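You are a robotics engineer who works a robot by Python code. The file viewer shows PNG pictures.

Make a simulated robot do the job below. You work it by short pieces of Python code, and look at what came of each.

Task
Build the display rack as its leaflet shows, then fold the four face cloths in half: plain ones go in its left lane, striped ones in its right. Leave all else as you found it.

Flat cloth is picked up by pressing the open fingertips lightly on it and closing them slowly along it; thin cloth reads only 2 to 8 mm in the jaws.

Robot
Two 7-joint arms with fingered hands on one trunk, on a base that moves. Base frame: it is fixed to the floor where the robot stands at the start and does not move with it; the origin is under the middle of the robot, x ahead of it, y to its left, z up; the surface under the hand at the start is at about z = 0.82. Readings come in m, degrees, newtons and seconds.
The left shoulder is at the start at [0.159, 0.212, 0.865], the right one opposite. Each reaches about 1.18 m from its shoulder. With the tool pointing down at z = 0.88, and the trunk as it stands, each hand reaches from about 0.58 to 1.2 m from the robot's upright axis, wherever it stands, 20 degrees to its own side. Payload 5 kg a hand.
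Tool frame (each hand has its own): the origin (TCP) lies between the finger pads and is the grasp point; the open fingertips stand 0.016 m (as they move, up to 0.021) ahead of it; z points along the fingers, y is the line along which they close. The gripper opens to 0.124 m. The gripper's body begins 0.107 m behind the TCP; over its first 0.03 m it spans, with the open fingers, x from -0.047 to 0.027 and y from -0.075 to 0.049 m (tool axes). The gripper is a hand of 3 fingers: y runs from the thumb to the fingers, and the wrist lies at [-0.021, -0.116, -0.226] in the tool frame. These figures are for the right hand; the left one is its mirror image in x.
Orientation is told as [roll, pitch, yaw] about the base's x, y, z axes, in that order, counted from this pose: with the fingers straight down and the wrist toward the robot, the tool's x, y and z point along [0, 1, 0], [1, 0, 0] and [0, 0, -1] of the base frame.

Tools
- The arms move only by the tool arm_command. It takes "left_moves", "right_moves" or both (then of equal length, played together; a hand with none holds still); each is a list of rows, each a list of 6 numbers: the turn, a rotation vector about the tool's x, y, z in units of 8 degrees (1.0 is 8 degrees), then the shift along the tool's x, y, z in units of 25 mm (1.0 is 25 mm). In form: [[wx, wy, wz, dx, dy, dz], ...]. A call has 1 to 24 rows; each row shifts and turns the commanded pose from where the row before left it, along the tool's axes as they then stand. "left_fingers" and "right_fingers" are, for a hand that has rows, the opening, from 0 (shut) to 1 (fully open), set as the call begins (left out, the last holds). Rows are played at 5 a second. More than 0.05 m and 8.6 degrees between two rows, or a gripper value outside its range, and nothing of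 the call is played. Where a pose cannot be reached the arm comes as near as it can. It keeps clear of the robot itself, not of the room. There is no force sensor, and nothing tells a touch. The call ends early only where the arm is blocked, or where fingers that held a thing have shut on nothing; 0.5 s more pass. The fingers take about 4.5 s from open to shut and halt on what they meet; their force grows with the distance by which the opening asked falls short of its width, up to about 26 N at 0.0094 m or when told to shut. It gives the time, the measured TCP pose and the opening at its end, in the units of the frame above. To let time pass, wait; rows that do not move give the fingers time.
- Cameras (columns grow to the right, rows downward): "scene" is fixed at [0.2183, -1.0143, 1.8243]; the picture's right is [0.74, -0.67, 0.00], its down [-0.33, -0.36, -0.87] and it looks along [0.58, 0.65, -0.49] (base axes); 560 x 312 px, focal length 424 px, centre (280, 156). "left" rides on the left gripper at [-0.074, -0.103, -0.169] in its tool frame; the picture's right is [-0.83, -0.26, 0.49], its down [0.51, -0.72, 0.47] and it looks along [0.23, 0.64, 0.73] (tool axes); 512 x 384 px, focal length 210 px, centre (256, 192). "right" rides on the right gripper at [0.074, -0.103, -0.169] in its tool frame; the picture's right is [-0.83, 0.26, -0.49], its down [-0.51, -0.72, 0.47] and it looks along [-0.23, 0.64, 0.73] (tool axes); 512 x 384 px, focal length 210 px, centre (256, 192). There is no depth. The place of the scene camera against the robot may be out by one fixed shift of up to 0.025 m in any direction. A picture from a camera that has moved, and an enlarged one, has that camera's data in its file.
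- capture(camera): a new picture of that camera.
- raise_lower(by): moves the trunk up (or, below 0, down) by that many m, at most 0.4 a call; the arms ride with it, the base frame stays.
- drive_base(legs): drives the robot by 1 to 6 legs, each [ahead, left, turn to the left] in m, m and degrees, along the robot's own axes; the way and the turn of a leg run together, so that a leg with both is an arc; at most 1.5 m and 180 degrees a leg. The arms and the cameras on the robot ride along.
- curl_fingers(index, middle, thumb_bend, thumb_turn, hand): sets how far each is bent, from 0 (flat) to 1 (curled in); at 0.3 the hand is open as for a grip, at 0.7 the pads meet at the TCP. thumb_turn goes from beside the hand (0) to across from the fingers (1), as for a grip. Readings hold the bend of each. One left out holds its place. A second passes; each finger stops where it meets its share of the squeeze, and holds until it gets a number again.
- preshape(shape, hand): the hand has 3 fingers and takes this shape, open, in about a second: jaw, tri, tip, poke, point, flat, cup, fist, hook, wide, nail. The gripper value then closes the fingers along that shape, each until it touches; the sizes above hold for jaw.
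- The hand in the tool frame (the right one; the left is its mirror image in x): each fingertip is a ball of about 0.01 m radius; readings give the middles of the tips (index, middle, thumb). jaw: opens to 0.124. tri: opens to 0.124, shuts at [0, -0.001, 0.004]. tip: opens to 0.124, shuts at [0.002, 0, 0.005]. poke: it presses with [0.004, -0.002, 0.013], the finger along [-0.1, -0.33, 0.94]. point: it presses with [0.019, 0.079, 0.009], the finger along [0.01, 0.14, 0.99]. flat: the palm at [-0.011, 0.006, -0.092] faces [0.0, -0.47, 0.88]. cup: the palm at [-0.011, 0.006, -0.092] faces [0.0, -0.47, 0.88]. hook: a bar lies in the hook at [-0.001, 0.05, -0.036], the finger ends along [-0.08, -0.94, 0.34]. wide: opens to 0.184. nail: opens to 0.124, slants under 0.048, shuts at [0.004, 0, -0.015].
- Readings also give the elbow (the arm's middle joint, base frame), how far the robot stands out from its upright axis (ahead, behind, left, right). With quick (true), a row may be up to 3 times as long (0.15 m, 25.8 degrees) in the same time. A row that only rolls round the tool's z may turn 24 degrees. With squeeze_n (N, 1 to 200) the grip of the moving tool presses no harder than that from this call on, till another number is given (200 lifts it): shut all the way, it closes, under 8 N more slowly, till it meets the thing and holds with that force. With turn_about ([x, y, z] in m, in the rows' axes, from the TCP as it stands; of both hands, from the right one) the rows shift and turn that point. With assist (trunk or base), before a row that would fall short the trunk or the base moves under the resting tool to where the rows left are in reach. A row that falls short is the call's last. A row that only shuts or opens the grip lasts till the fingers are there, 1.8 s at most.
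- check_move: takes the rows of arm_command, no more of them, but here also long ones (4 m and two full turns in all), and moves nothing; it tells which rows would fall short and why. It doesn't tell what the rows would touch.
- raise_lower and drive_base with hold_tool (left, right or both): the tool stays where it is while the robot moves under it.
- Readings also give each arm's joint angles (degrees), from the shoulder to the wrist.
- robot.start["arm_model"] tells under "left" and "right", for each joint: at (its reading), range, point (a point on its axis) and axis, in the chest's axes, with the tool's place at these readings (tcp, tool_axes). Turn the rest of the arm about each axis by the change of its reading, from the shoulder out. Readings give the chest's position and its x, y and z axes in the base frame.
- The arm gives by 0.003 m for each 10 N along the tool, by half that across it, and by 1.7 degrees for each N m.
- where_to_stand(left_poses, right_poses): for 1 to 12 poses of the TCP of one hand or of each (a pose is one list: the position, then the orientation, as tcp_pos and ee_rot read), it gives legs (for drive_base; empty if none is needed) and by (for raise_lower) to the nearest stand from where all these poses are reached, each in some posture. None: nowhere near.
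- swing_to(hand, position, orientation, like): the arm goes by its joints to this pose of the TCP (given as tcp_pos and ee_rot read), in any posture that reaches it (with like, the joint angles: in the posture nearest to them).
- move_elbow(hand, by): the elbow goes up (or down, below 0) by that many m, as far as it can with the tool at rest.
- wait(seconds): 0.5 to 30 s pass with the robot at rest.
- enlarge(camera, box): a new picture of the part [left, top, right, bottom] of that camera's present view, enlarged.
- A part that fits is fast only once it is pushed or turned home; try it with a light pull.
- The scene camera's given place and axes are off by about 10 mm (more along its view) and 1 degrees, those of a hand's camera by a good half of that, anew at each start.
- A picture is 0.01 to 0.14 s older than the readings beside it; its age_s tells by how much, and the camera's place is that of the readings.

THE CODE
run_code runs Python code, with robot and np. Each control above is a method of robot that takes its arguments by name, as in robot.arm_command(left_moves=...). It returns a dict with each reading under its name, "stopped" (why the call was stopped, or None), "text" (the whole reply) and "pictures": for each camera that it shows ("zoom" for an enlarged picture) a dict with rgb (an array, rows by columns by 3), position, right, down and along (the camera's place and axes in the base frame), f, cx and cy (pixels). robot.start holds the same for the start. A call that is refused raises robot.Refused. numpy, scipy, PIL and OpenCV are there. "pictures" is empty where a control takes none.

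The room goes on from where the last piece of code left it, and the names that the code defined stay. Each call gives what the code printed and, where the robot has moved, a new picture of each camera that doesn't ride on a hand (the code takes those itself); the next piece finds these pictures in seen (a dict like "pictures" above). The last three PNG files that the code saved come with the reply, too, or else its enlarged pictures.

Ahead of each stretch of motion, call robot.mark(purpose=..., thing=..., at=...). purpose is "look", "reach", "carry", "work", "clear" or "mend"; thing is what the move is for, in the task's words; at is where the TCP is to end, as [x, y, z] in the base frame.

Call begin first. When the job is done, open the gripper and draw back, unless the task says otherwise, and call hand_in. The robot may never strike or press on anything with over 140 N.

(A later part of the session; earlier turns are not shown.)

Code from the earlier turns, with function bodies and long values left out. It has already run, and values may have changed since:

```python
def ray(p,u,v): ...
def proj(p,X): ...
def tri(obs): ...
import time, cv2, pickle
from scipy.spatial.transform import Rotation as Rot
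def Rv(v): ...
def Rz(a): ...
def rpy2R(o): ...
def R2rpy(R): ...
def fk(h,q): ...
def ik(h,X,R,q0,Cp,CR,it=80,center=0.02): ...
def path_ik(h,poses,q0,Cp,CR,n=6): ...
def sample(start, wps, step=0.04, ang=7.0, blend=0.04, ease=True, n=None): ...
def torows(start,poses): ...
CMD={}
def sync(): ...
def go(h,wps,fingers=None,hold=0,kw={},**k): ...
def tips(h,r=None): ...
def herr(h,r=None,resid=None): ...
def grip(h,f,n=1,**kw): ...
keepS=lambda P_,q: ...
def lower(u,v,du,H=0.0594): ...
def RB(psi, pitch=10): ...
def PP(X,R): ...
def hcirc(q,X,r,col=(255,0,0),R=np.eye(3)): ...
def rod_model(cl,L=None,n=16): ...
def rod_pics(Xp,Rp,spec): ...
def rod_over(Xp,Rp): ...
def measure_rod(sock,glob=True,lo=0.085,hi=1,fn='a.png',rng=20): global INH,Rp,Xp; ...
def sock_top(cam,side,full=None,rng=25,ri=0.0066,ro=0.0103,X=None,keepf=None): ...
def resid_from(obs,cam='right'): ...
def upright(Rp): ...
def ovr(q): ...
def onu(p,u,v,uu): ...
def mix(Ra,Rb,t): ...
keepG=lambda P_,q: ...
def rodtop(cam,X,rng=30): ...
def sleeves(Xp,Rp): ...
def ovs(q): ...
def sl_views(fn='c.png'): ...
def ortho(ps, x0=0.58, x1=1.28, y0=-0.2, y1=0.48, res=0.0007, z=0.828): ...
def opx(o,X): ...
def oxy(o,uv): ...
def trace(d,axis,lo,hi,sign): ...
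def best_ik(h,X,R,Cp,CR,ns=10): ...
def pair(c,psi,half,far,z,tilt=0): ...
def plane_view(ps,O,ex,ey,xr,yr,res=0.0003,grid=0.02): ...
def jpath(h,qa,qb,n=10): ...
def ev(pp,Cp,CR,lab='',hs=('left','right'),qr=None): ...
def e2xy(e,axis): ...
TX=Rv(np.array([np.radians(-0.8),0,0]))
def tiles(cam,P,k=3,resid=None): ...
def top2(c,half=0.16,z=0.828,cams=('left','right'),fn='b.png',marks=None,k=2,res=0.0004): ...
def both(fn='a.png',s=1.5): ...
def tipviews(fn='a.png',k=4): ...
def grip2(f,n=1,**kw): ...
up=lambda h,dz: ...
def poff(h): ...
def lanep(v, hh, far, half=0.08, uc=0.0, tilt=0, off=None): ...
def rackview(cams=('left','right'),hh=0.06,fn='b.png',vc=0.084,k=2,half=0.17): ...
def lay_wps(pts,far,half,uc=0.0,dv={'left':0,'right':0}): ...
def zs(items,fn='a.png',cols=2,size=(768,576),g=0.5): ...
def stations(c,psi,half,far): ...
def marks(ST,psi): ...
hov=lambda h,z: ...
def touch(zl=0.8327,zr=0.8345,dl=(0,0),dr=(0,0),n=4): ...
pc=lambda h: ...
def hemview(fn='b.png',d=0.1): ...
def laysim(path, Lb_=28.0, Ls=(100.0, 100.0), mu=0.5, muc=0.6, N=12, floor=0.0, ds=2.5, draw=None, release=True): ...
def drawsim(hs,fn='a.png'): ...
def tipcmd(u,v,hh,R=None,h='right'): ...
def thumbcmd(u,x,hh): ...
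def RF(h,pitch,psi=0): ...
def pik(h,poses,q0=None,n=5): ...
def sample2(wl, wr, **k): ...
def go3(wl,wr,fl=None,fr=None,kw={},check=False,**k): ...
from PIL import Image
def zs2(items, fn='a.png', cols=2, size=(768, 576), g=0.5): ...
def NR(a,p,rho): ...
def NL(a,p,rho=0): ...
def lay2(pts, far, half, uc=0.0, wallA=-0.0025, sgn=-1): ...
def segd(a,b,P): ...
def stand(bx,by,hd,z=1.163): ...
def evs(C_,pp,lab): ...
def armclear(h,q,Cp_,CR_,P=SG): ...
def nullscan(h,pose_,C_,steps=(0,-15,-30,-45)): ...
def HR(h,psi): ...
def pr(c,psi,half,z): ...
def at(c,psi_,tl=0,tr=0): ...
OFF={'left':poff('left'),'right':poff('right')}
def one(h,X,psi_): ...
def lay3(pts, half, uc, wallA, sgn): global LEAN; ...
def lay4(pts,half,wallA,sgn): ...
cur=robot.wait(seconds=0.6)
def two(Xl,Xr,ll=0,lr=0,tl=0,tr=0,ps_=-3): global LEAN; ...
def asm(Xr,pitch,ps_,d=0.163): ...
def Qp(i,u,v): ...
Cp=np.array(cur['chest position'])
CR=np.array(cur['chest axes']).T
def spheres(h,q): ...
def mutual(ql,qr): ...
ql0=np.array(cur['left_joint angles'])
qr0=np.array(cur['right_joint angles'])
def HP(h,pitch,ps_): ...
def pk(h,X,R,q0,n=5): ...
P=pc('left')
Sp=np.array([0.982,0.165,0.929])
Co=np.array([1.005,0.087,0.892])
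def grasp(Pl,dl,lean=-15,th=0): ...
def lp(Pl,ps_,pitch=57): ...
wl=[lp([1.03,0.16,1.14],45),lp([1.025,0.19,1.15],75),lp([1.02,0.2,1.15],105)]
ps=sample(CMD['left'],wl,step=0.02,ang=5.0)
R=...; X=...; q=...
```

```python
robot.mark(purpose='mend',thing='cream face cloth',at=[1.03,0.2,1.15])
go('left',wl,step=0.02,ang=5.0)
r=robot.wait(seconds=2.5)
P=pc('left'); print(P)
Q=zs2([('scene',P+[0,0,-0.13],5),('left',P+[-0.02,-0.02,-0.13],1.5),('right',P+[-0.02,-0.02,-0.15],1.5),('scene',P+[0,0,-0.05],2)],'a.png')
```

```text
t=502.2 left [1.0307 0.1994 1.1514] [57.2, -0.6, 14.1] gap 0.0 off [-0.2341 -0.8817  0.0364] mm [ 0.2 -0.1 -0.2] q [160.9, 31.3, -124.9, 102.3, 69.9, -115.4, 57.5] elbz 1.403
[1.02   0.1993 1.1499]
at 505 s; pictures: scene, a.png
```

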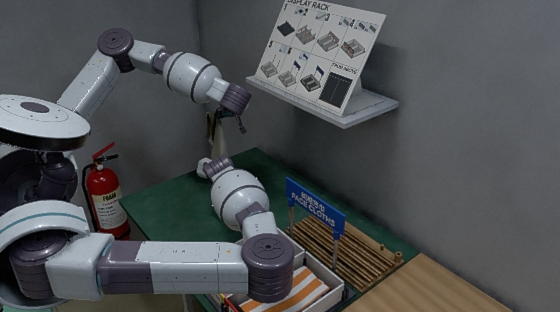

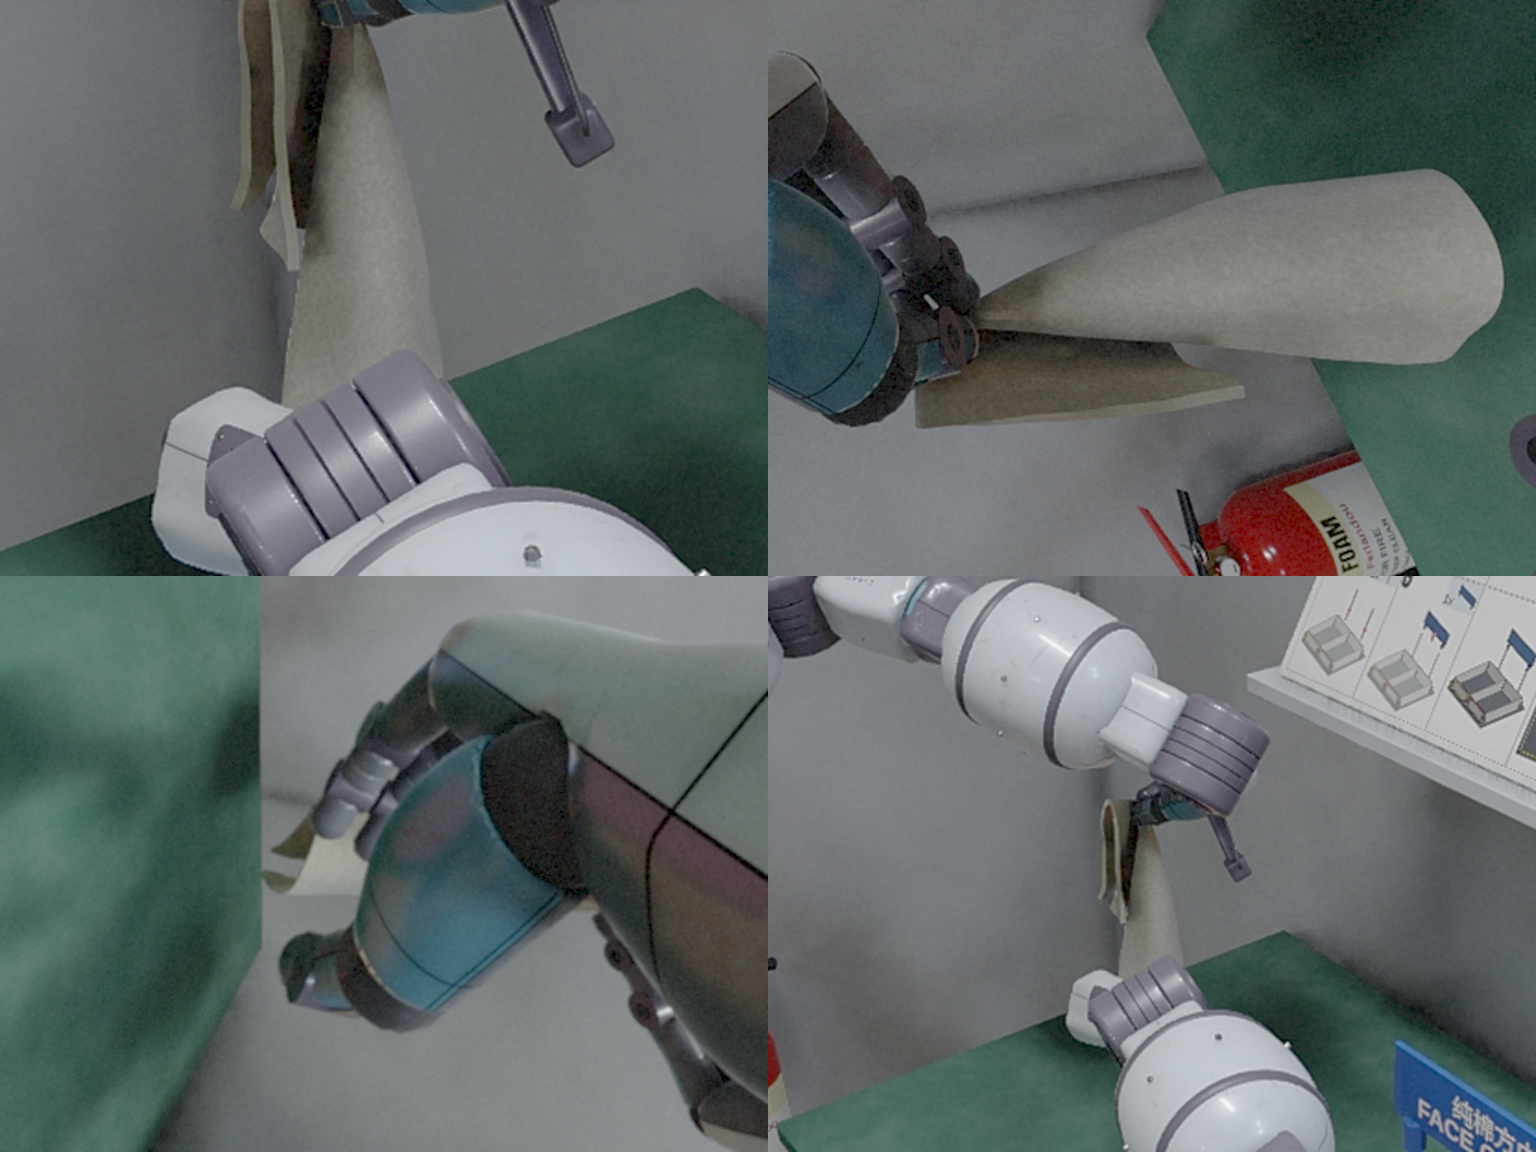

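```python
r=robot.wait(seconds=3)
Q=zs2([('left',P+[-0.02,-0.02,-0.16],2),('right',P+[-0.01,-0.01,-0.19],4),('left',P+[-0.02,-0.02,-0.16],2),('right',P+[-0.01,-0.01,-0.19],4),('scene',P+[0,0,-0.11],5),('left',P+[-0.02,-0.02,-0.16],2)],'a.png',cols=2,size=(720,500))
print(tips('right'))
```

```text
[[0.9341 0.1134 0.9756]
 [0.9474 0.1171 0.9945]
 [0.9606 0.0531 0.9827]]
at 508 s; pictures: scene, a.png
```

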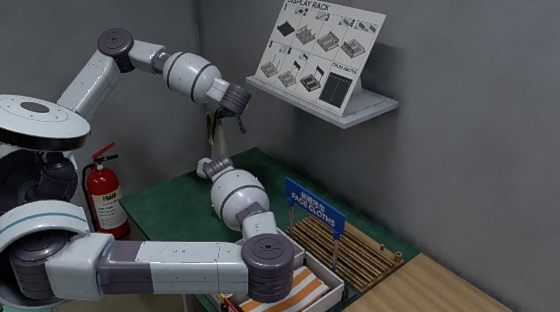

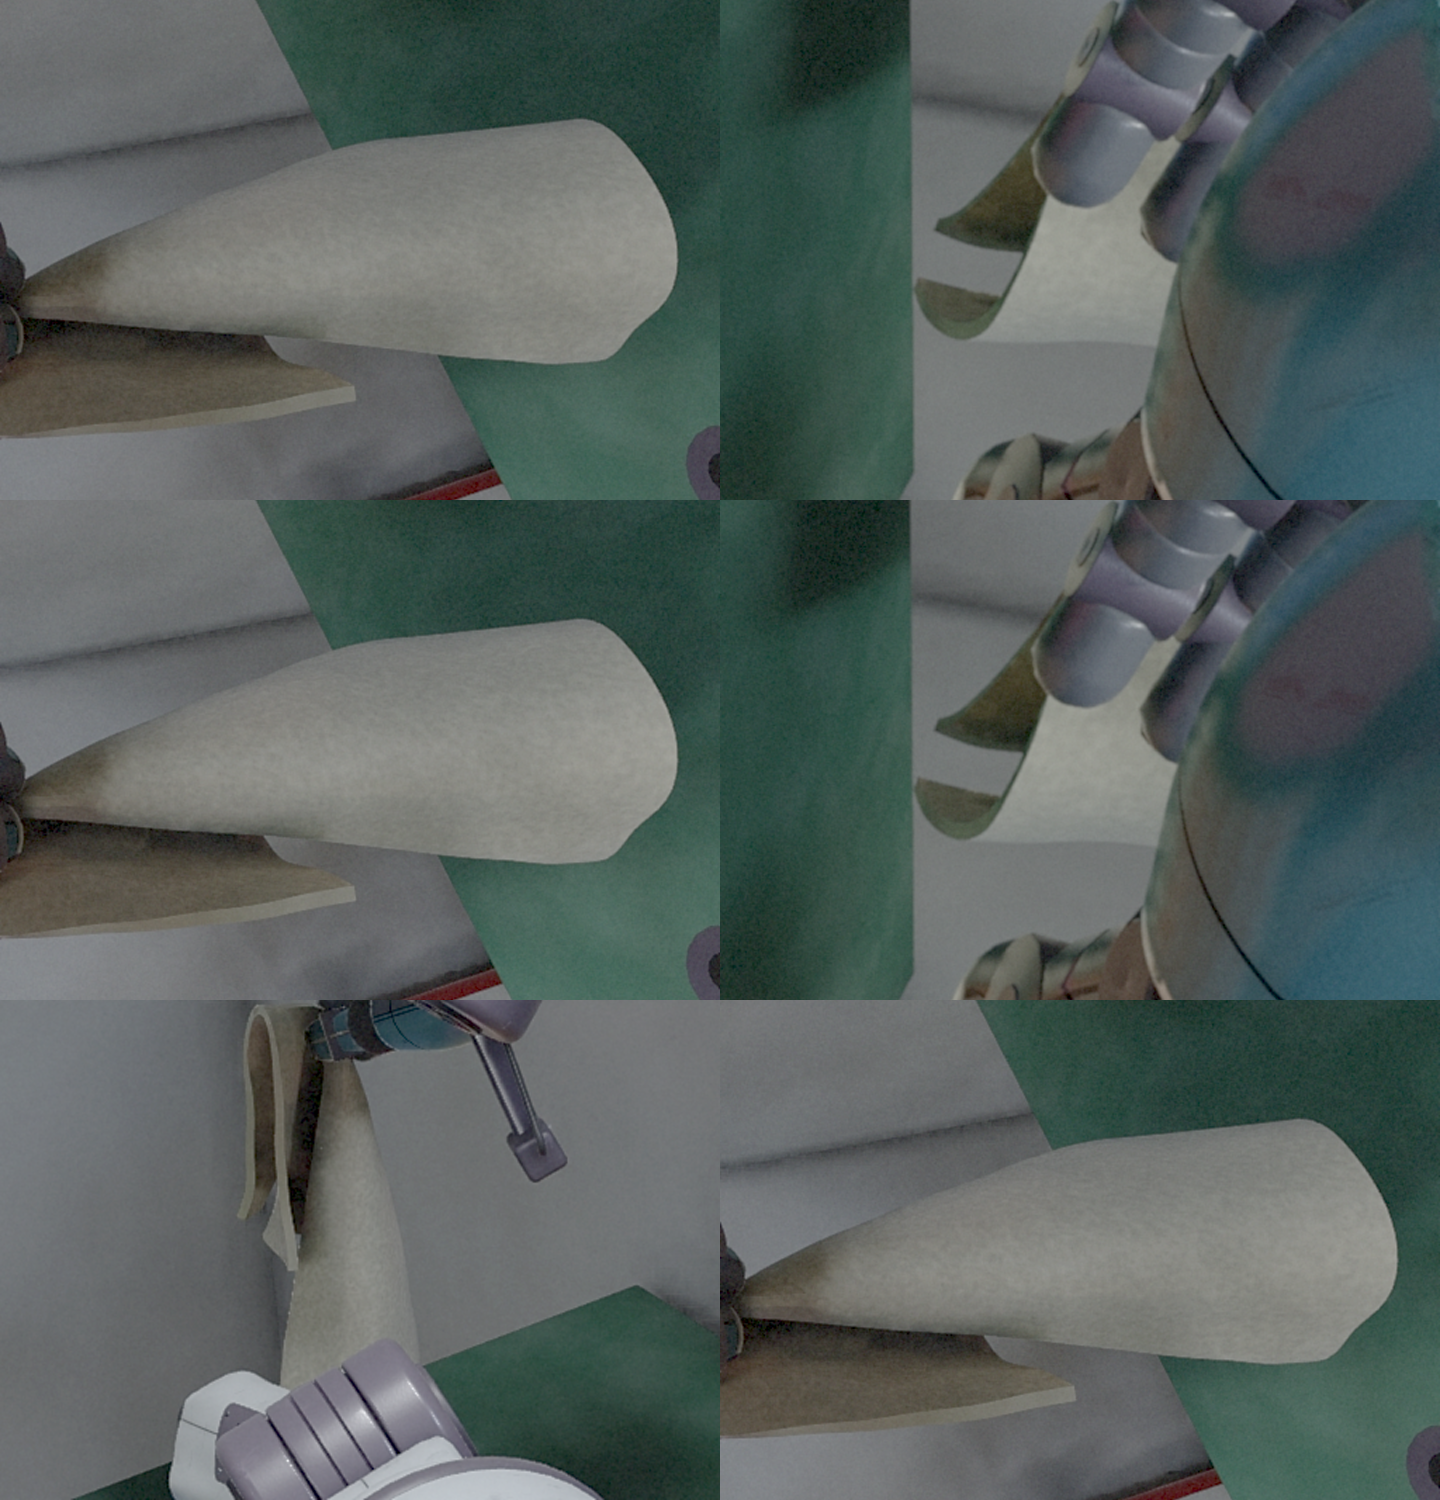

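```python
Q=zs2([('left',P+[0.0,-0.03,-0.19],3.5),('right',P+[-0.01,0.0,-0.19],4.5),('scene',P+[0,0,-0.17],6),('right',P+[-0.01,0.0,-0.12],2)],'a.png')
for q in Q: print(q['position'].round(3) if 'position' in q else q.keys())
```

```text
[ 0.977 -0.003  1.179]
[ 0.819 -0.069  1.022]
[ 0.228 -1.023  1.822]
[ 0.819 -0.069  1.022]
at 508 s; pictures: a.png
```

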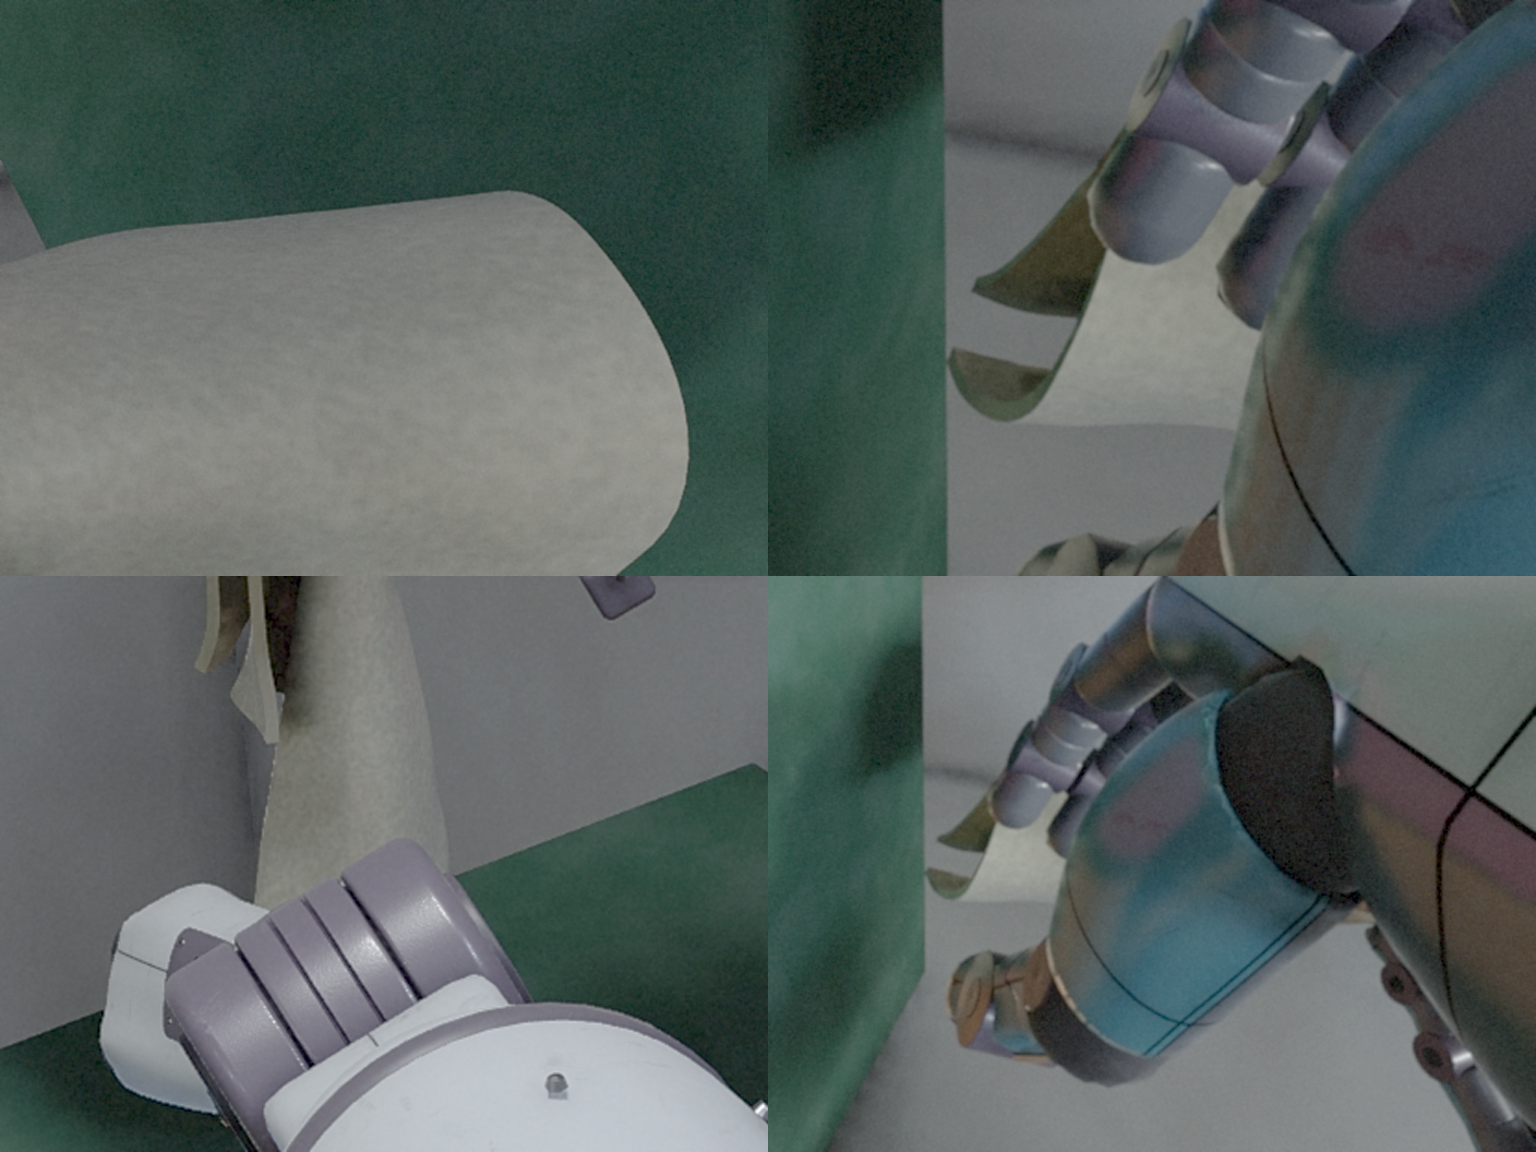

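```python
def dens(pl,n=20): 
    pl=np.array(pl,float); return np.vstack([np.linspace(a,b,n,endpoint=False) for a,b in zip(pl[:-1],pl[1:])]+[pl[-1:]])
Lc=[(510,191),(545,199),(580,225),(620,275),(655,330),(678,385),(688,440),(683,490),(665,535),(620,575)]
Rc=dens([(1150,120),(1125,190),(1105,252),(1090,295),(1072,340),(1055,378),(1035,410),(1005,421),(975,410),(955,380),(950,352)])
for a in Lc:
    res=[tri([(Q[0],*a),(Q[1],*b)]) for b in Rc]; es=np.array([r_[1][0] for r_ in res]); 
    idx=[i for i in range(len(es)) if es[i]<=es[max(0,i-1)] and es[i]<=es[min(len(es)-1,i+1)] and es[i]<0.004]
    print(a,[(Rc[i].round().tolist(),res[i][0].round(3).tolist(),round(es[i],4),np.linalg.norm(res[i][0]-P).round(3)) for i in idx])
def onsphere(q,u,v,c,rad):
    o,d=ray(q,u,v); b=d@(c-o); D=b*b-(np.linalg.norm(c-o)**2-rad**2)
    return [ (o+d*(b+s*np.sqrt(max(D,0)))).round(3) for s in(-1,1)],round(D,5)
print('c1',onsphere(Q[1],975,290,P,0.235)); print('c2',onsphere(Q[1],950,352,P,0.235))
```

```text
(510, 191) [([975.0, 410.0], [1.032, 0.167, 0.926], np.float64(0.0019), np.float64(0.226))]
(545, 199) [([975.0, 410.0], [1.027, 0.162, 0.928], np.float64(0.002), np.float64(0.225))]
(580, 225) [([975.0, 410.0], [1.021, 0.157, 0.931], np.float64(0.0004), np.float64(0.223))]
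(620, 275) [([1029.0, 412.0], [1.008, 0.146, 0.948], np.float64(0.0), np.float64(0.21)), ([952.0, 360.0], [1.011, 0.161, 0.925], np.float64(0.0), np.float64(0.229))]
(655, 330) [([1051.0, 384.0], [0.998, 0.144, 0.953], np.float64(0.0001), np.float64(0.206)), ([950.0, 352.0], [1.002, 0.157, 0.928], np.float64(0.0033), np.float64(0.227))]
(678, 385) [([1068.0, 350.0], [0.989, 0.144, 0.956], np.float64(0.0), np.float64(0.204))]
(688, 440) [([1084.0, 311.0], [0.981, 0.147, 0.958], np.float64(0.0), np.float64(0.202))]
(683, 490) [([1098.0, 271.0], [0.974, 0.151, 0.96], np.float64(0.0001), np.float64(0.201))]
(665, 535) [([1111.0, 233.0], [0.969, 0.157, 0.961], np.float64(0.0001), np.float64(0.201))]
(620, 575) [([1125.0, 190.0], [0.964, 0.167, 0.961], np.float64(0.0001), np.float64(0.2))]
c1 ([array([0.938, 0.09 , 0.958]), array([1.021, 0.2  , 0.915])], np.float64(0.00513))
c2 ([array([0.95 , 0.089, 0.955]), array([1.026, 0.181, 0.916])], np.float64(0.00394))
at 508 s; pictures: none, as the robot has not moved
```

```python
Q2=zs2([('left',P+[-0.02,-0.02,-0.16],2.2),('scene',P+[-0.01,0,-0.15],6)],'a.png',size=(900,675))
edge=np.array([(1.026,0.181,0.916),(1.027,0.162,0.928),(1.021,0.157,0.931),(1.008,0.146,0.948),(0.998,0.144,0.953),(0.989,0.144,0.956),(0.981,0.147,0.958),(0.974,0.151,0.96),(0.969,0.157,0.961),(0.964,0.167,0.961)])
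for a,rad in (((975,290),0.235),((1020,255),0.226),((1060,215),0.217),((1095,170),0.209),((1125,130),0.204)): print(a,onsphere(Q[1],*a,P,rad)[0][1])
im=Image.open('a.png').convert('RGB'); im=np.array(im)
for q in Q2:
    for X in list(edge)+[np.array([1.021,0.2,0.915]),P]:
        u,v=np.ravel(proj(q,X))[:2]; cv2.circle(im,(int(u),int(v)),3,(255,0,0),-1)
    for X in edge[3:]:
        u,v=np.ravel(proj(q,P+0.8*(X-P)))[:2]; cv2.circle(im,(int(u),int(v)),3,(255,255,0),-1)
Image.fromarray(im).save('a.png')
```

```text
(975, 290) [1.021 0.2   0.915]
(1020, 255) [1.013 0.207 0.924]
(1060, 215) [1.    0.207 0.934]
(1095, 170) [0.981 0.2   0.945]
(1125, 130) [0.963 0.188 0.954]
at 508 s; pictures: a.png
```

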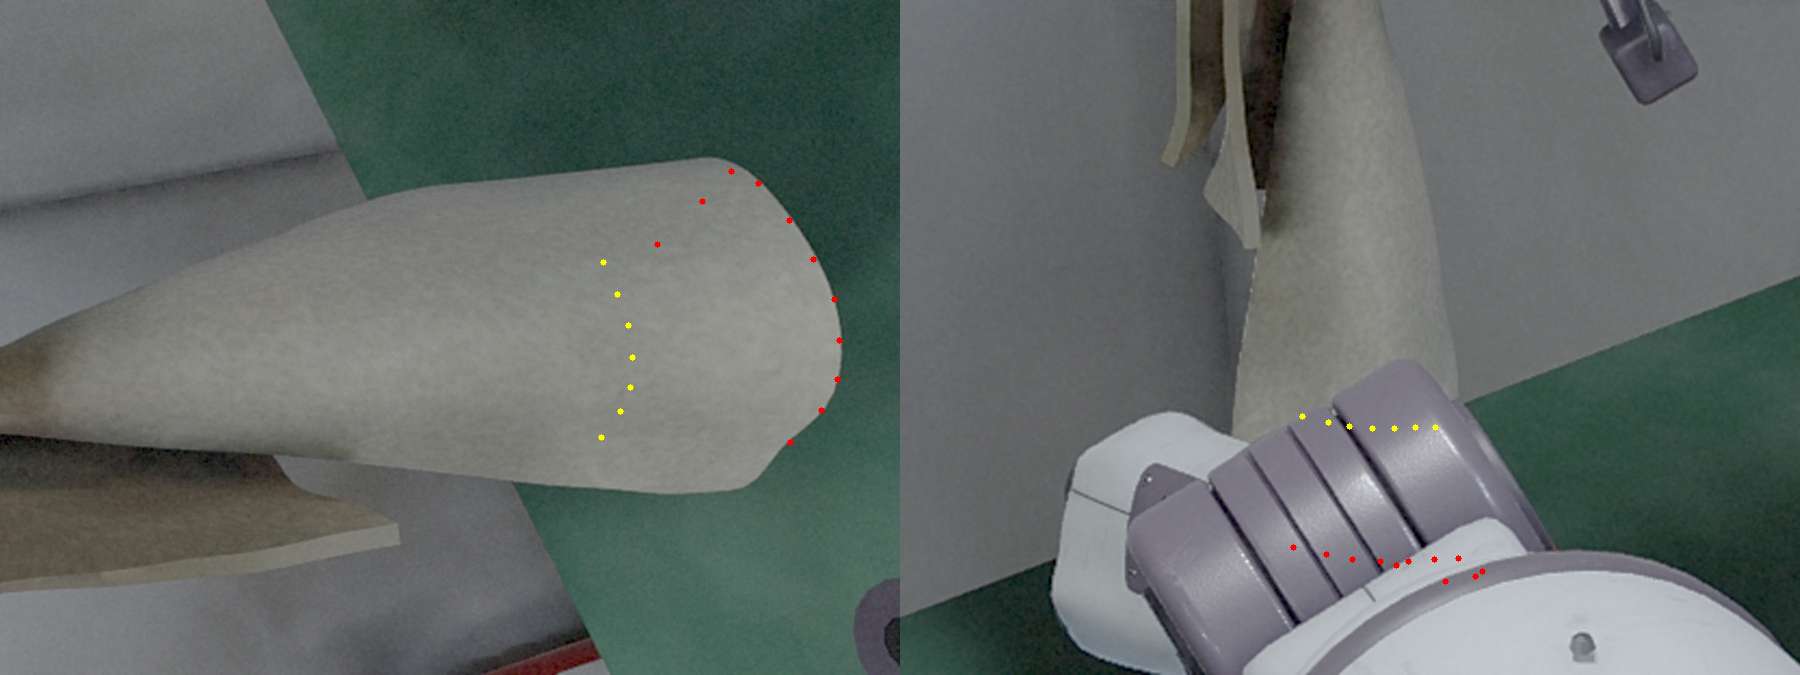

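```python
def sil(q,a,b):
    o,d1=ray(q,*a); _,d2=ray(q,*b); n=np.cross(d1,d2); n/=np.linalg.norm(n); return n,n@o
S={'L-bot':sil(Q2[0],(450,473),(660,493)),'L-top':sil(Q2[0],(480,183),(700,158)),'S-left':sil(Q2[1],(1247,310),(1233,425)),'S-right':sil(Q2[1],(1447,290),(1459,395)),'R-bot':sil(Q[1],(1030,424),(1225,428))}
img=np.full((800,1600,3),255,np.uint8)
for k,z in enumerate((0.96,0.995)):
    pxy=lambda x,y:(int(800*k+400-(y-0.18)*6000),int(400-(x-0.99)*6000))
    sub=img[:,800*k:800*k+800]
    pl=lambda x,y:(int(400-(y-0.18)*6000),int(400-(x-0.99)*6000))
    sub=np.full((800,800,3),255,np.uint8)
    for x in np.arange(0.93,1.06,0.01): cv2.line(sub,pl(x,0.1),pl(x,0.26),(225,225,225),1); cv2.putText(sub,f'{x:.2f}',(2,pl(x,0)[1]),0,0.45,(0,0,0))
    for y in np.arange(0.12,0.25,0.01): cv2.line(sub,pl(0.9,y),pl(1.1,y),(225,225,225),1); cv2.putText(sub,f'{y:.2f}',(pl(0,y)[0]-15,795),0,0.45,(0,0,0))
    for (nm,(n,c)),col in zip(S.items(),[(255,0,0),(255,120,0),(0,0,255),(0,150,255),(0,160,0)]):
        n2=n[:2]; c2=c-n[2]*z; p0=np.array([0.99,0.18]); p0=p0+n2*(c2-n2@p0)/(n2@n2); t=np.array([-n2[1],n2[0]])/np.linalg.norm(n2)
        cv2.line(sub,pl(*(p0-0.1*t)),pl(*(p0+0.1*t)),col,1); cv2.putText(sub,nm,pl(*p0),0,0.5,col)
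    for X in list(edge)+[np.array(a) for a in ((1.021,0.2,0.915),(1.013,0.207,0.924),(1,0.207,0.934),(0.981,0.2,0.945),(0.963,0.188,0.954))]:
        Y=P+(X-P)*((z-P[2])/(X[2]-P[2]) if k else 1); cv2.circle(sub,pl(Y[0],Y[1]),4,(0,0,0),-1)
    img[:,800*k:800*k+800]=sub
Image.fromarray(img).save('b.png')
for a in ((790,443),(770,465),(750,484)):
    print(a,[onsphere(Q2[0],*a,P,rr)[0][1] for rr in (0.2,0.203)])
```

```text
(790, 443) [array([0.964, 0.167, 0.961]), array([0.964, 0.17 , 0.957])]
(770, 465) [array([0.96 , 0.174, 0.961]), array([0.96 , 0.177, 0.957])]
(750, 484) [array([0.957, 0.181, 0.961]), array([0.957, 0.184, 0.958])]
at 508 s; pictures: b.png
```

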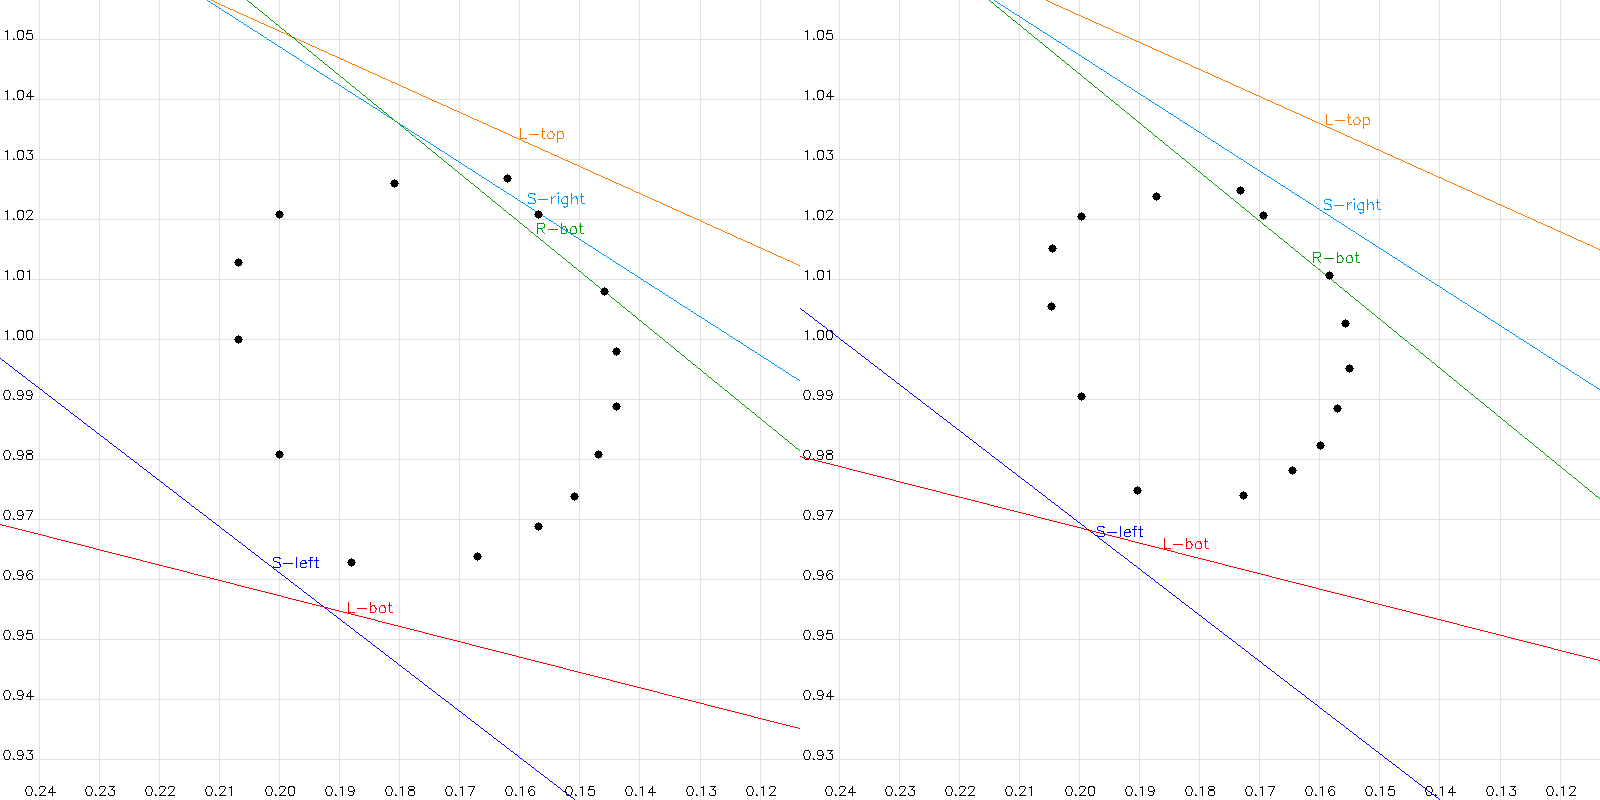

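```python
print(tri([(Q2[0],400,535),(Q2[1],1253,247)]))
print([onsphere(Q2[1],1168,163,P,0.125)])
def rp(X,ps_,pitch=57):
    R=HP('right',pitch,ps_); return (np.array(X)-R@np.array([0,0,0.004])-herr('right')[1][:3],R)
for ps_ in (3,8):
    wr=[rp([0.935,0.12,1.005],13),rp([0.942,0.18,1.021],ps_),rp([0.984,0.183,0.994],ps_)]
    ps=sample(CMD['right'],wr,step=0.02,ang=5.0); print(len(ps))
    print(robot.check_move(right_moves=torows(CMD['right'],ps[:24]))['text'])
    q=np.array(cur['right_joint angles']); ql=np.array(cur['left_joint angles']); Cp=np.array(cur['chest position']); CR=np.array(cur['chest axes']).T
    for X,R in wr:
        q,err,mg,el=pk('right',X,R,q,n=4); print(X.round(3),f'e{err*1000:.0f} m{mg.min():.0f}@{mg.argmin()+1}',q.round().astype(int).tolist(),el.round(2),round(mutual(ql,q),3))
```

```text
(array([0.9673, 0.1783, 1.0558]), [0.0011325292430368534, 0.0011325292430368358])
[([array([0.917, 0.136, 1.119]), array([0.99 , 0.26 , 1.045])], np.float64(0.00656))]
10
every row is in reach
right fingertips at the last pose, as now bent (base frame): [[0.978, 0.214, 0.984], [0.991, 0.215, 1.004], [0.985, 0.15, 0.992]]
[0.932 0.119 1.005] e0 m21@4 [89, 20, -56, 123, -130, 61, 131] [ 0.66 -0.39  0.92] 0.101
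[0.939 0.179 1.021] e0 m16@5 [84, 6, -54, 120, -148, 75, 138] [ 0.68 -0.28  0.88] 0.096
[0.981 0.182 0.994] e0 m17@5 [84, 6, -54, 114, -147, 69, 134] [ 0.68 -0.28  0.87] 0.092
10
every row is in reach
right fingertips at the last pose, as now bent (base frame): [[0.975, 0.214, 0.984], [0.988, 0.215, 1.004], [0.988, 0.15, 0.992]]
[0.932 0.119 1.005] e0 m21@4 [89, 20, -56, 123, -130, 61, 131] [ 0.66 -0.39  0.92] 0.101
[0.939 0.179 1.021] e0 m22@5 [85, 7, -53, 120, -142, 72, 133] [ 0.68 -0.29  0.88] 0.093
[0.981 0.182 0.994] e0 m23@5 [85, 8, -54, 114, -141, 66, 129] [ 0.68 -0.29  0.88] 0.077
at 508 s; pictures: scene
```

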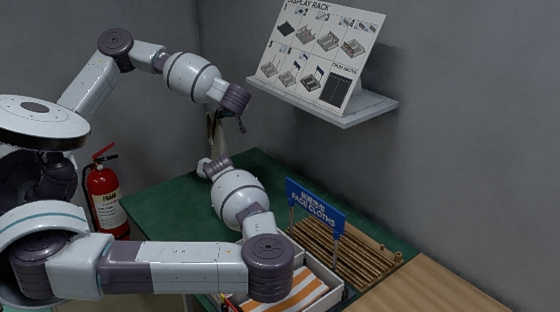

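```python
for ps_ in (4,):
    wr=[rp([0.932,0.12,0.995],13),rp([0.938,0.18,1.002],ps_),rp([0.984,0.183,0.994],ps_)]
    ps=sample(CMD['right'],wr,step=0.02,ang=5.0)
    for cen in (0,0.001):
        q=np.array(cur['right_joint angles'])
        for X,R in ps:
            q,err,mg,el=ik('right',X,R,q,Cp,CR,it=22,center=cen); print(X.round(3),f'e{err*1000:.0f} m{mg.min():.0f}@{mg.argmin()+1}',q.round().astype(int).tolist(),el.round(2),round(mutual(ql,q),3))
```

```text
[0.944 0.088 0.986] e0 m24@4 [119, 34, -90, 120, -118, 28, 139] [ 0.66 -0.5   1.13] 0.089
[0.939 0.099 0.989] e0 m23@4 [117, 33, -88, 121, -125, 32, 146] [ 0.67 -0.49  1.12] 0.095
[0.935 0.116 0.993] e0 m19@7 [115, 30, -85, 122, -131, 38, 153] [ 0.68 -0.47  1.1 ] 0.102
[0.933 0.134 0.996] e0 m14@7 [114, 27, -84, 122, -136, 43, 158] [ 0.7  -0.45  1.09] 0.11
[0.934 0.15  0.998] e0 m10@7 [113, 24, -83, 122, -140, 47, 162] [ 0.71 -0.43  1.08] 0.115
[0.94  0.163 0.999] e0 m8@7 [112, 21, -82, 121, -142, 50, 164] [ 0.72 -0.41  1.08] 0.114
[0.949 0.174 0.999] e0 m7@7 [112, 19, -82, 119, -144, 51, 165] [ 0.72 -0.39  1.08] 0.107
[0.962 0.181 0.997] e0 m7@7 [112, 18, -82, 117, -144, 51, 165] [ 0.73 -0.38  1.08] 0.1
[0.975 0.182 0.995] e0 m8@7 [112, 18, -82, 115, -144, 50, 164] [ 0.73 -0.38  1.08] 0.093
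[0.981 0.182 0.994] e0 m8@7 [112, 17, -82, 114, -143, 49, 164] [ 0.73 -0.38  1.08] 0.089
[0.944 0.088 0.986] e0 m24@4 [119, 34, -90, 120, -118, 28, 139] [ 0.66 -0.5   1.13] 0.089
[0.939 0.099 0.989] e0 m23@4 [117, 33, -87, 121, -124, 32, 145] [ 0.67 -0.49  1.11] 0.095
[0.935 0.116 0.993] e0 m21@7 [114, 30, -84, 122, -131, 38, 151] [ 0.68 -0.47  1.1 ] 0.102
[0.933 0.134 0.996] e0 m16@7 [112, 27, -82, 122, -136, 44, 156] [ 0.69 -0.45  1.08] 0.11
[0.934 0.15  0.998] e0 m13@7 [110, 23, -80, 122, -140, 49, 159] [ 0.71 -0.42  1.07] 0.115
[0.94  0.163 0.999] e0 m11@7 [109, 21, -79, 121, -142, 52, 161] [ 0.71 -0.4   1.06] 0.114
[0.949 0.174 0.999] e0 m11@7 [108, 19, -78, 119, -143, 54, 161] [ 0.72 -0.39  1.05] 0.107
[0.962 0.181 0.997] e0 m12@7 [107, 17, -78, 117, -144, 54, 160] [ 0.73 -0.38  1.04] 0.1
[0.975 0.182 0.995] e0 m14@7 [107, 17, -77, 115, -143, 53, 158] [ 0.73 -0.37  1.04] 0.093
[0.981 0.182 0.994] e0 m15@7 [106, 16, -76, 114, -143, 53, 157] [ 0.73 -0.37  1.03] 0.089
at 508 s; pictures: none, as the robot has not moved
```

```python
robot.mark(purpose='mend',thing='cream face cloth',at=[0.984,0.183,0.994])
go('right',[rp([0.932,0.12,0.995],13),rp([0.94,0.181,1.002],4)],fingers=0.39,step=0.02,ang=5.0)
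print(tips('right'))
Q=zs2([('left',P+[-0.04,-0.02,-0.16],2),('right',P+[-0.02,-0.01,-0.19],2.5),('scene',P+[-0.02,0,-0.14],6),('right',P+[-0.02,-0.01,-0.19],1.2)],'a.png')
```

```text
t=509.7 right [0.9368 0.1809 1.0018] [-57.0, -0.1, 94.8] gap 0.048 off [ 0.1956  0.8569 -0.2239] mm [-0.3 -0.   0.1] q [101.0, 15.6, -71.4, 120.3, -144.8, 60.9, 155.6] elbz 0.9932
[[0.9338 0.2151 0.9916]
 [0.9463 0.2161 1.0112]
 [0.9428 0.1458 1.0001]]
at 510 s; pictures: scene, a.png
```

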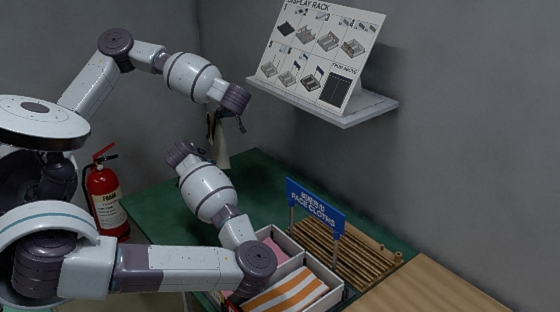

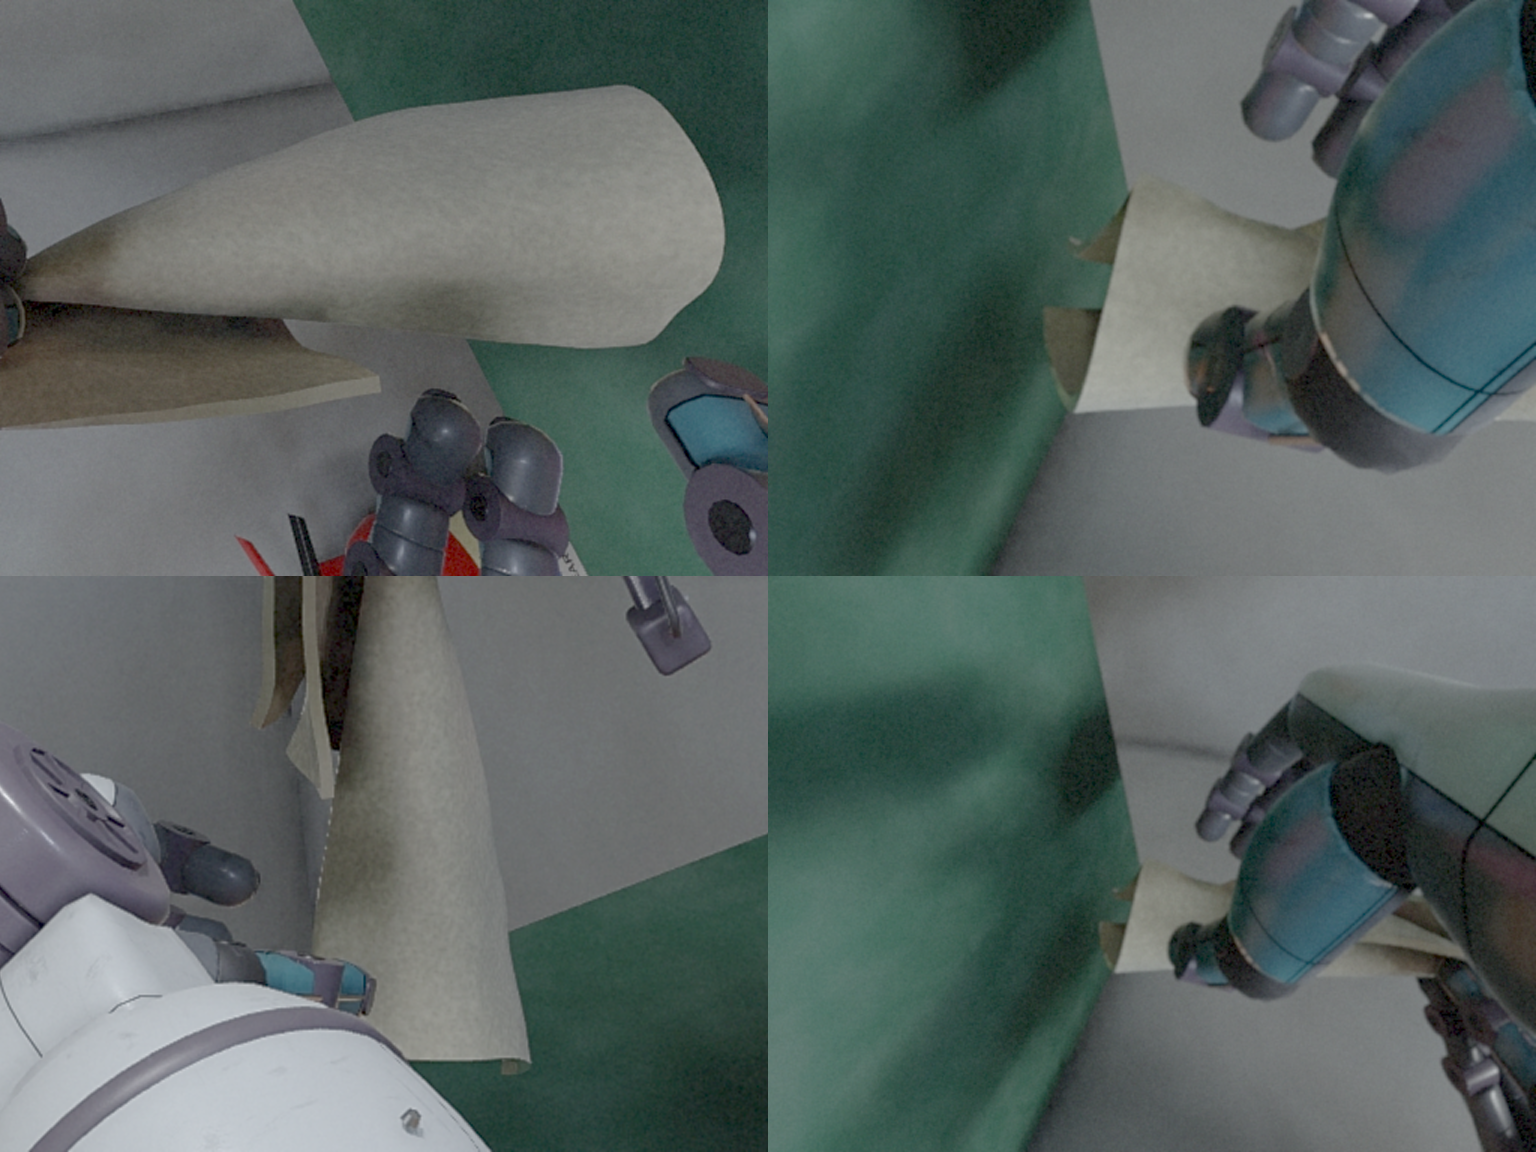

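```python
def tri_r(rs):
    A=np.zeros((3,3));b=np.zeros(3)
    for o,d in rs:
        d=d/np.linalg.norm(d); M=np.eye(3)-np.outer(d,d);A+=M;b+=M@o
    X=np.linalg.solve(A,b); return X.round(4),[round(float(np.linalg.norm(np.cross(X-o,d/np.linalg.norm(d)))),4) for o,d in rs],np.linalg.norm(X-P).round(4)
o0=np.array([0.819,-0.069,1.022])
print('c2',tri_r([(o0,np.array([1.026,0.181,0.916])-o0),ray(Q[1],1044,308)]),tri_r([(o0,np.array([1.026,0.181,0.916])-o0),ray(Q[1],1044,308),ray(Q[2],503,1074)]))
print('c1',tri_r([(o0,np.array([1.021,0.2,0.915])-o0),ray(Q[1],1078,258)]),tri_r([(o0,np.array([1.021,0.2,0.915])-o0),ray(Q[1],1072,240)]))
S2={'R2-right':sil(Q[1],(1085,412),(1190,406)),'R2-left':sil(Q[1],(1210,205),(1280,228)),'R2-leftb':sil(Q[1],(1150,180),(1185,190))}
for z in (0.96,0.995):
    for nm,(n,c) in S2.items(): print(z,nm,[(x,round((c-n[2]*z-n[0]*x)/n[1],4)) for x in (0.97,0.985,1.0)])
print(Q[1]['position'])
Q3=zs2([('right',P+[-0.03,-0.01,-0.19],4)],'b.png',cols=1,size=(1000,750))
```

```text
c2 (array([1.0328, 0.1891, 0.9127]), [0.0001, 0.0001], np.float64(0.2378)) (array([1.0355, 0.1907, 0.9116]), [0.0011, 0.0003, 0.0009], np.float64(0.2389))
c1 (array([1.0301, 0.2106, 0.9136]), [0.0031, 0.0031], np.float64(0.2367)) (array([1.0372, 0.2212, 0.9071]), [0.0006, 0.0006], np.float64(0.2444))
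0.96 R2-right [(0.97, np.float64(0.1346)), (0.985, np.float64(0.1414)), (1.0, np.float64(0.1482))]
0.96 R2-left [(0.97, np.float64(0.2072)), (0.985, np.float64(0.2168)), (1.0, np.float64(0.2265))]
0.96 R2-leftb [(0.97, np.float64(0.2093)), (0.985, np.float64(0.2193)), (1.0, np.float64(0.2294))]
0.995 R2-right [(0.97, np.float64(0.1458)), (0.985, np.float64(0.1526)), (1.0, np.float64(0.1594))]
0.995 R2-left [(0.97, np.float64(0.2028)), (0.985, np.float64(0.2124)), (1.0, np.float64(0.2221))]
0.995 R2-leftb [(0.97, np.float64(0.2063)), (0.985, np.float64(0.2164)), (1.0, np.float64(0.2264))]
[0.7716 0.0697 1.039 ]
at 510 s; pictures: b.png
```

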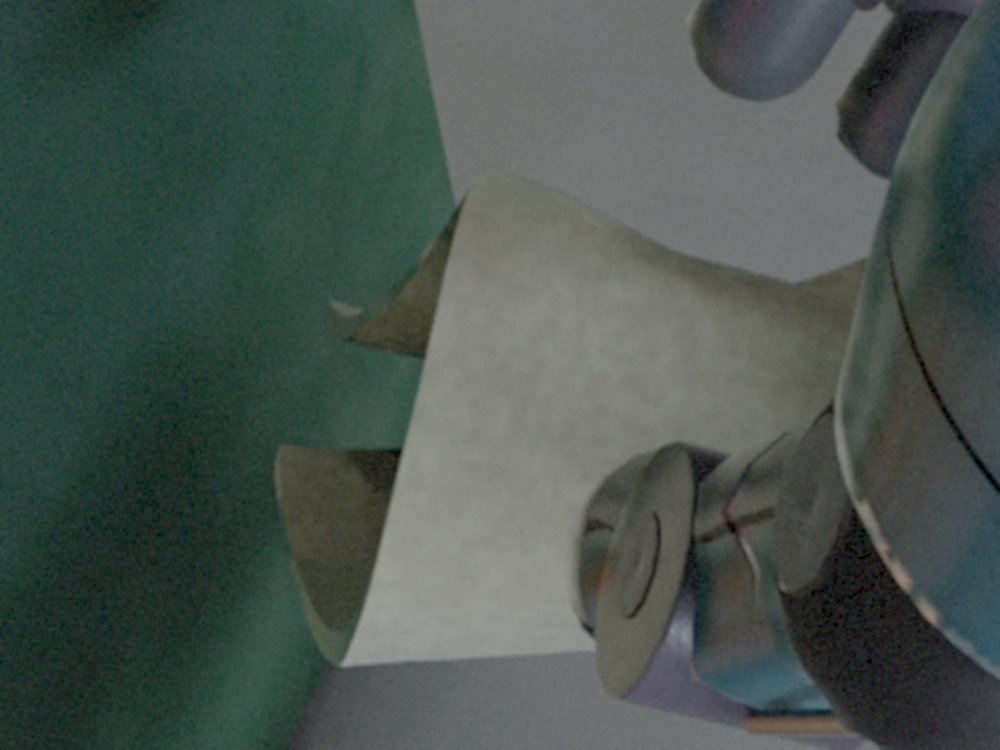

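```python
go('right',[rp([0.987,0.1815,0.993],9)],step=0.018,ang=5.0)
Q=zs2([('left',P+[-0.03,-0.02,-0.16],2),('right',P+[-0.02,-0.01,-0.19],2.5)],'b.png')
print(tips('right'))
```

```text
t=511.2 right [0.9837 0.1811 0.9931] [-57.2, -0.1, 99.8] gap 0.048 off [0.1948 0.6409 0.6622] mm [-0.3 -0.3  0.1] q [99.0, 15.5, -68.6, 112.8, -136.5, 53.6, 142.4] elbz 0.9798
[[0.9778 0.2149 0.9829]
 [0.99   0.217  1.0026]
 [0.9927 0.1466 0.9914]]
at 512 s; pictures: scene, b.png
```

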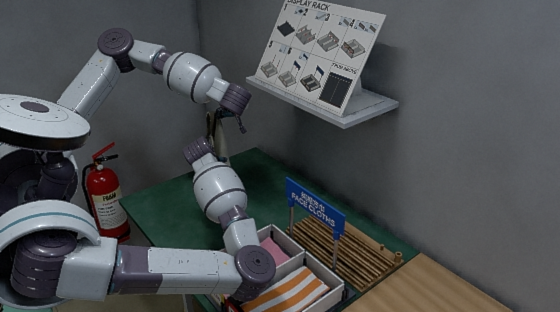

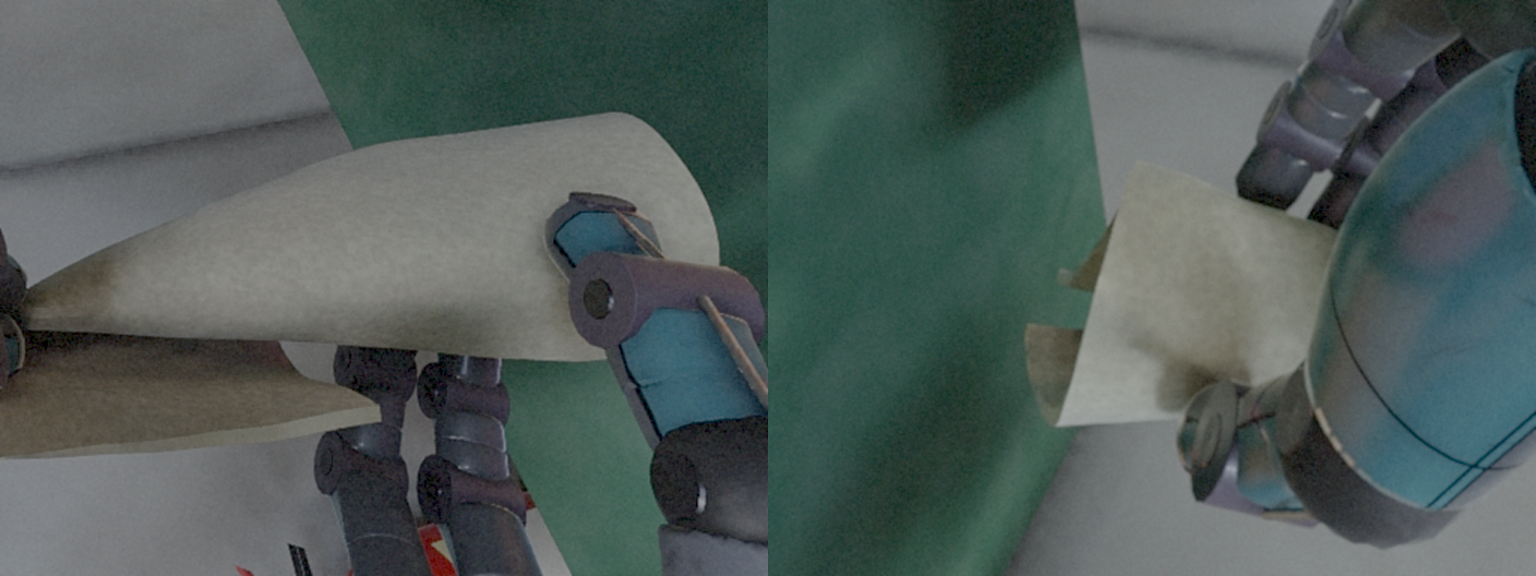

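```python
grip('right',0.0,n=2)
r=robot.wait(seconds=1.0)
OFF['right']=poff('right'); Pr=pc('right'); print(Pr,OFF,np.linalg.norm(Pr-pc('left')))
Q=zs2([('left',Pr+[0.0,0,0.0],2),('right',Pr+[0.03,0,-0.04],2.5),('scene',Pr+[0.03,0,-0.01],6),('right',Pr+[0.0,0,0.0],1.2)],'a.png')
```

```text
t=515.3 right [0.9836 0.1813 0.9932] [-57.2, -0.1, 99.8] gap 0.0 off [0.0948 0.8409 0.7622] mm [-0.3 -0.3  0.1] q [99.0, 15.5, -68.5, 112.8, -136.5, 53.7, 142.4] elbz 0.981
[[0.0106, 0.0031, 0.0048], [-0.0148, 0.0052, 0.0044], [-0.0011, -0.0148, 0.0036]]
[0.988  0.1771 0.9938] {'left': array([ 0.    , -0.0103,  0.004 ]), 'right': array([ 0.    , -0.0053,  0.004 ])} 0.16083053796238442
at 516 s; pictures: scene, a.png
```

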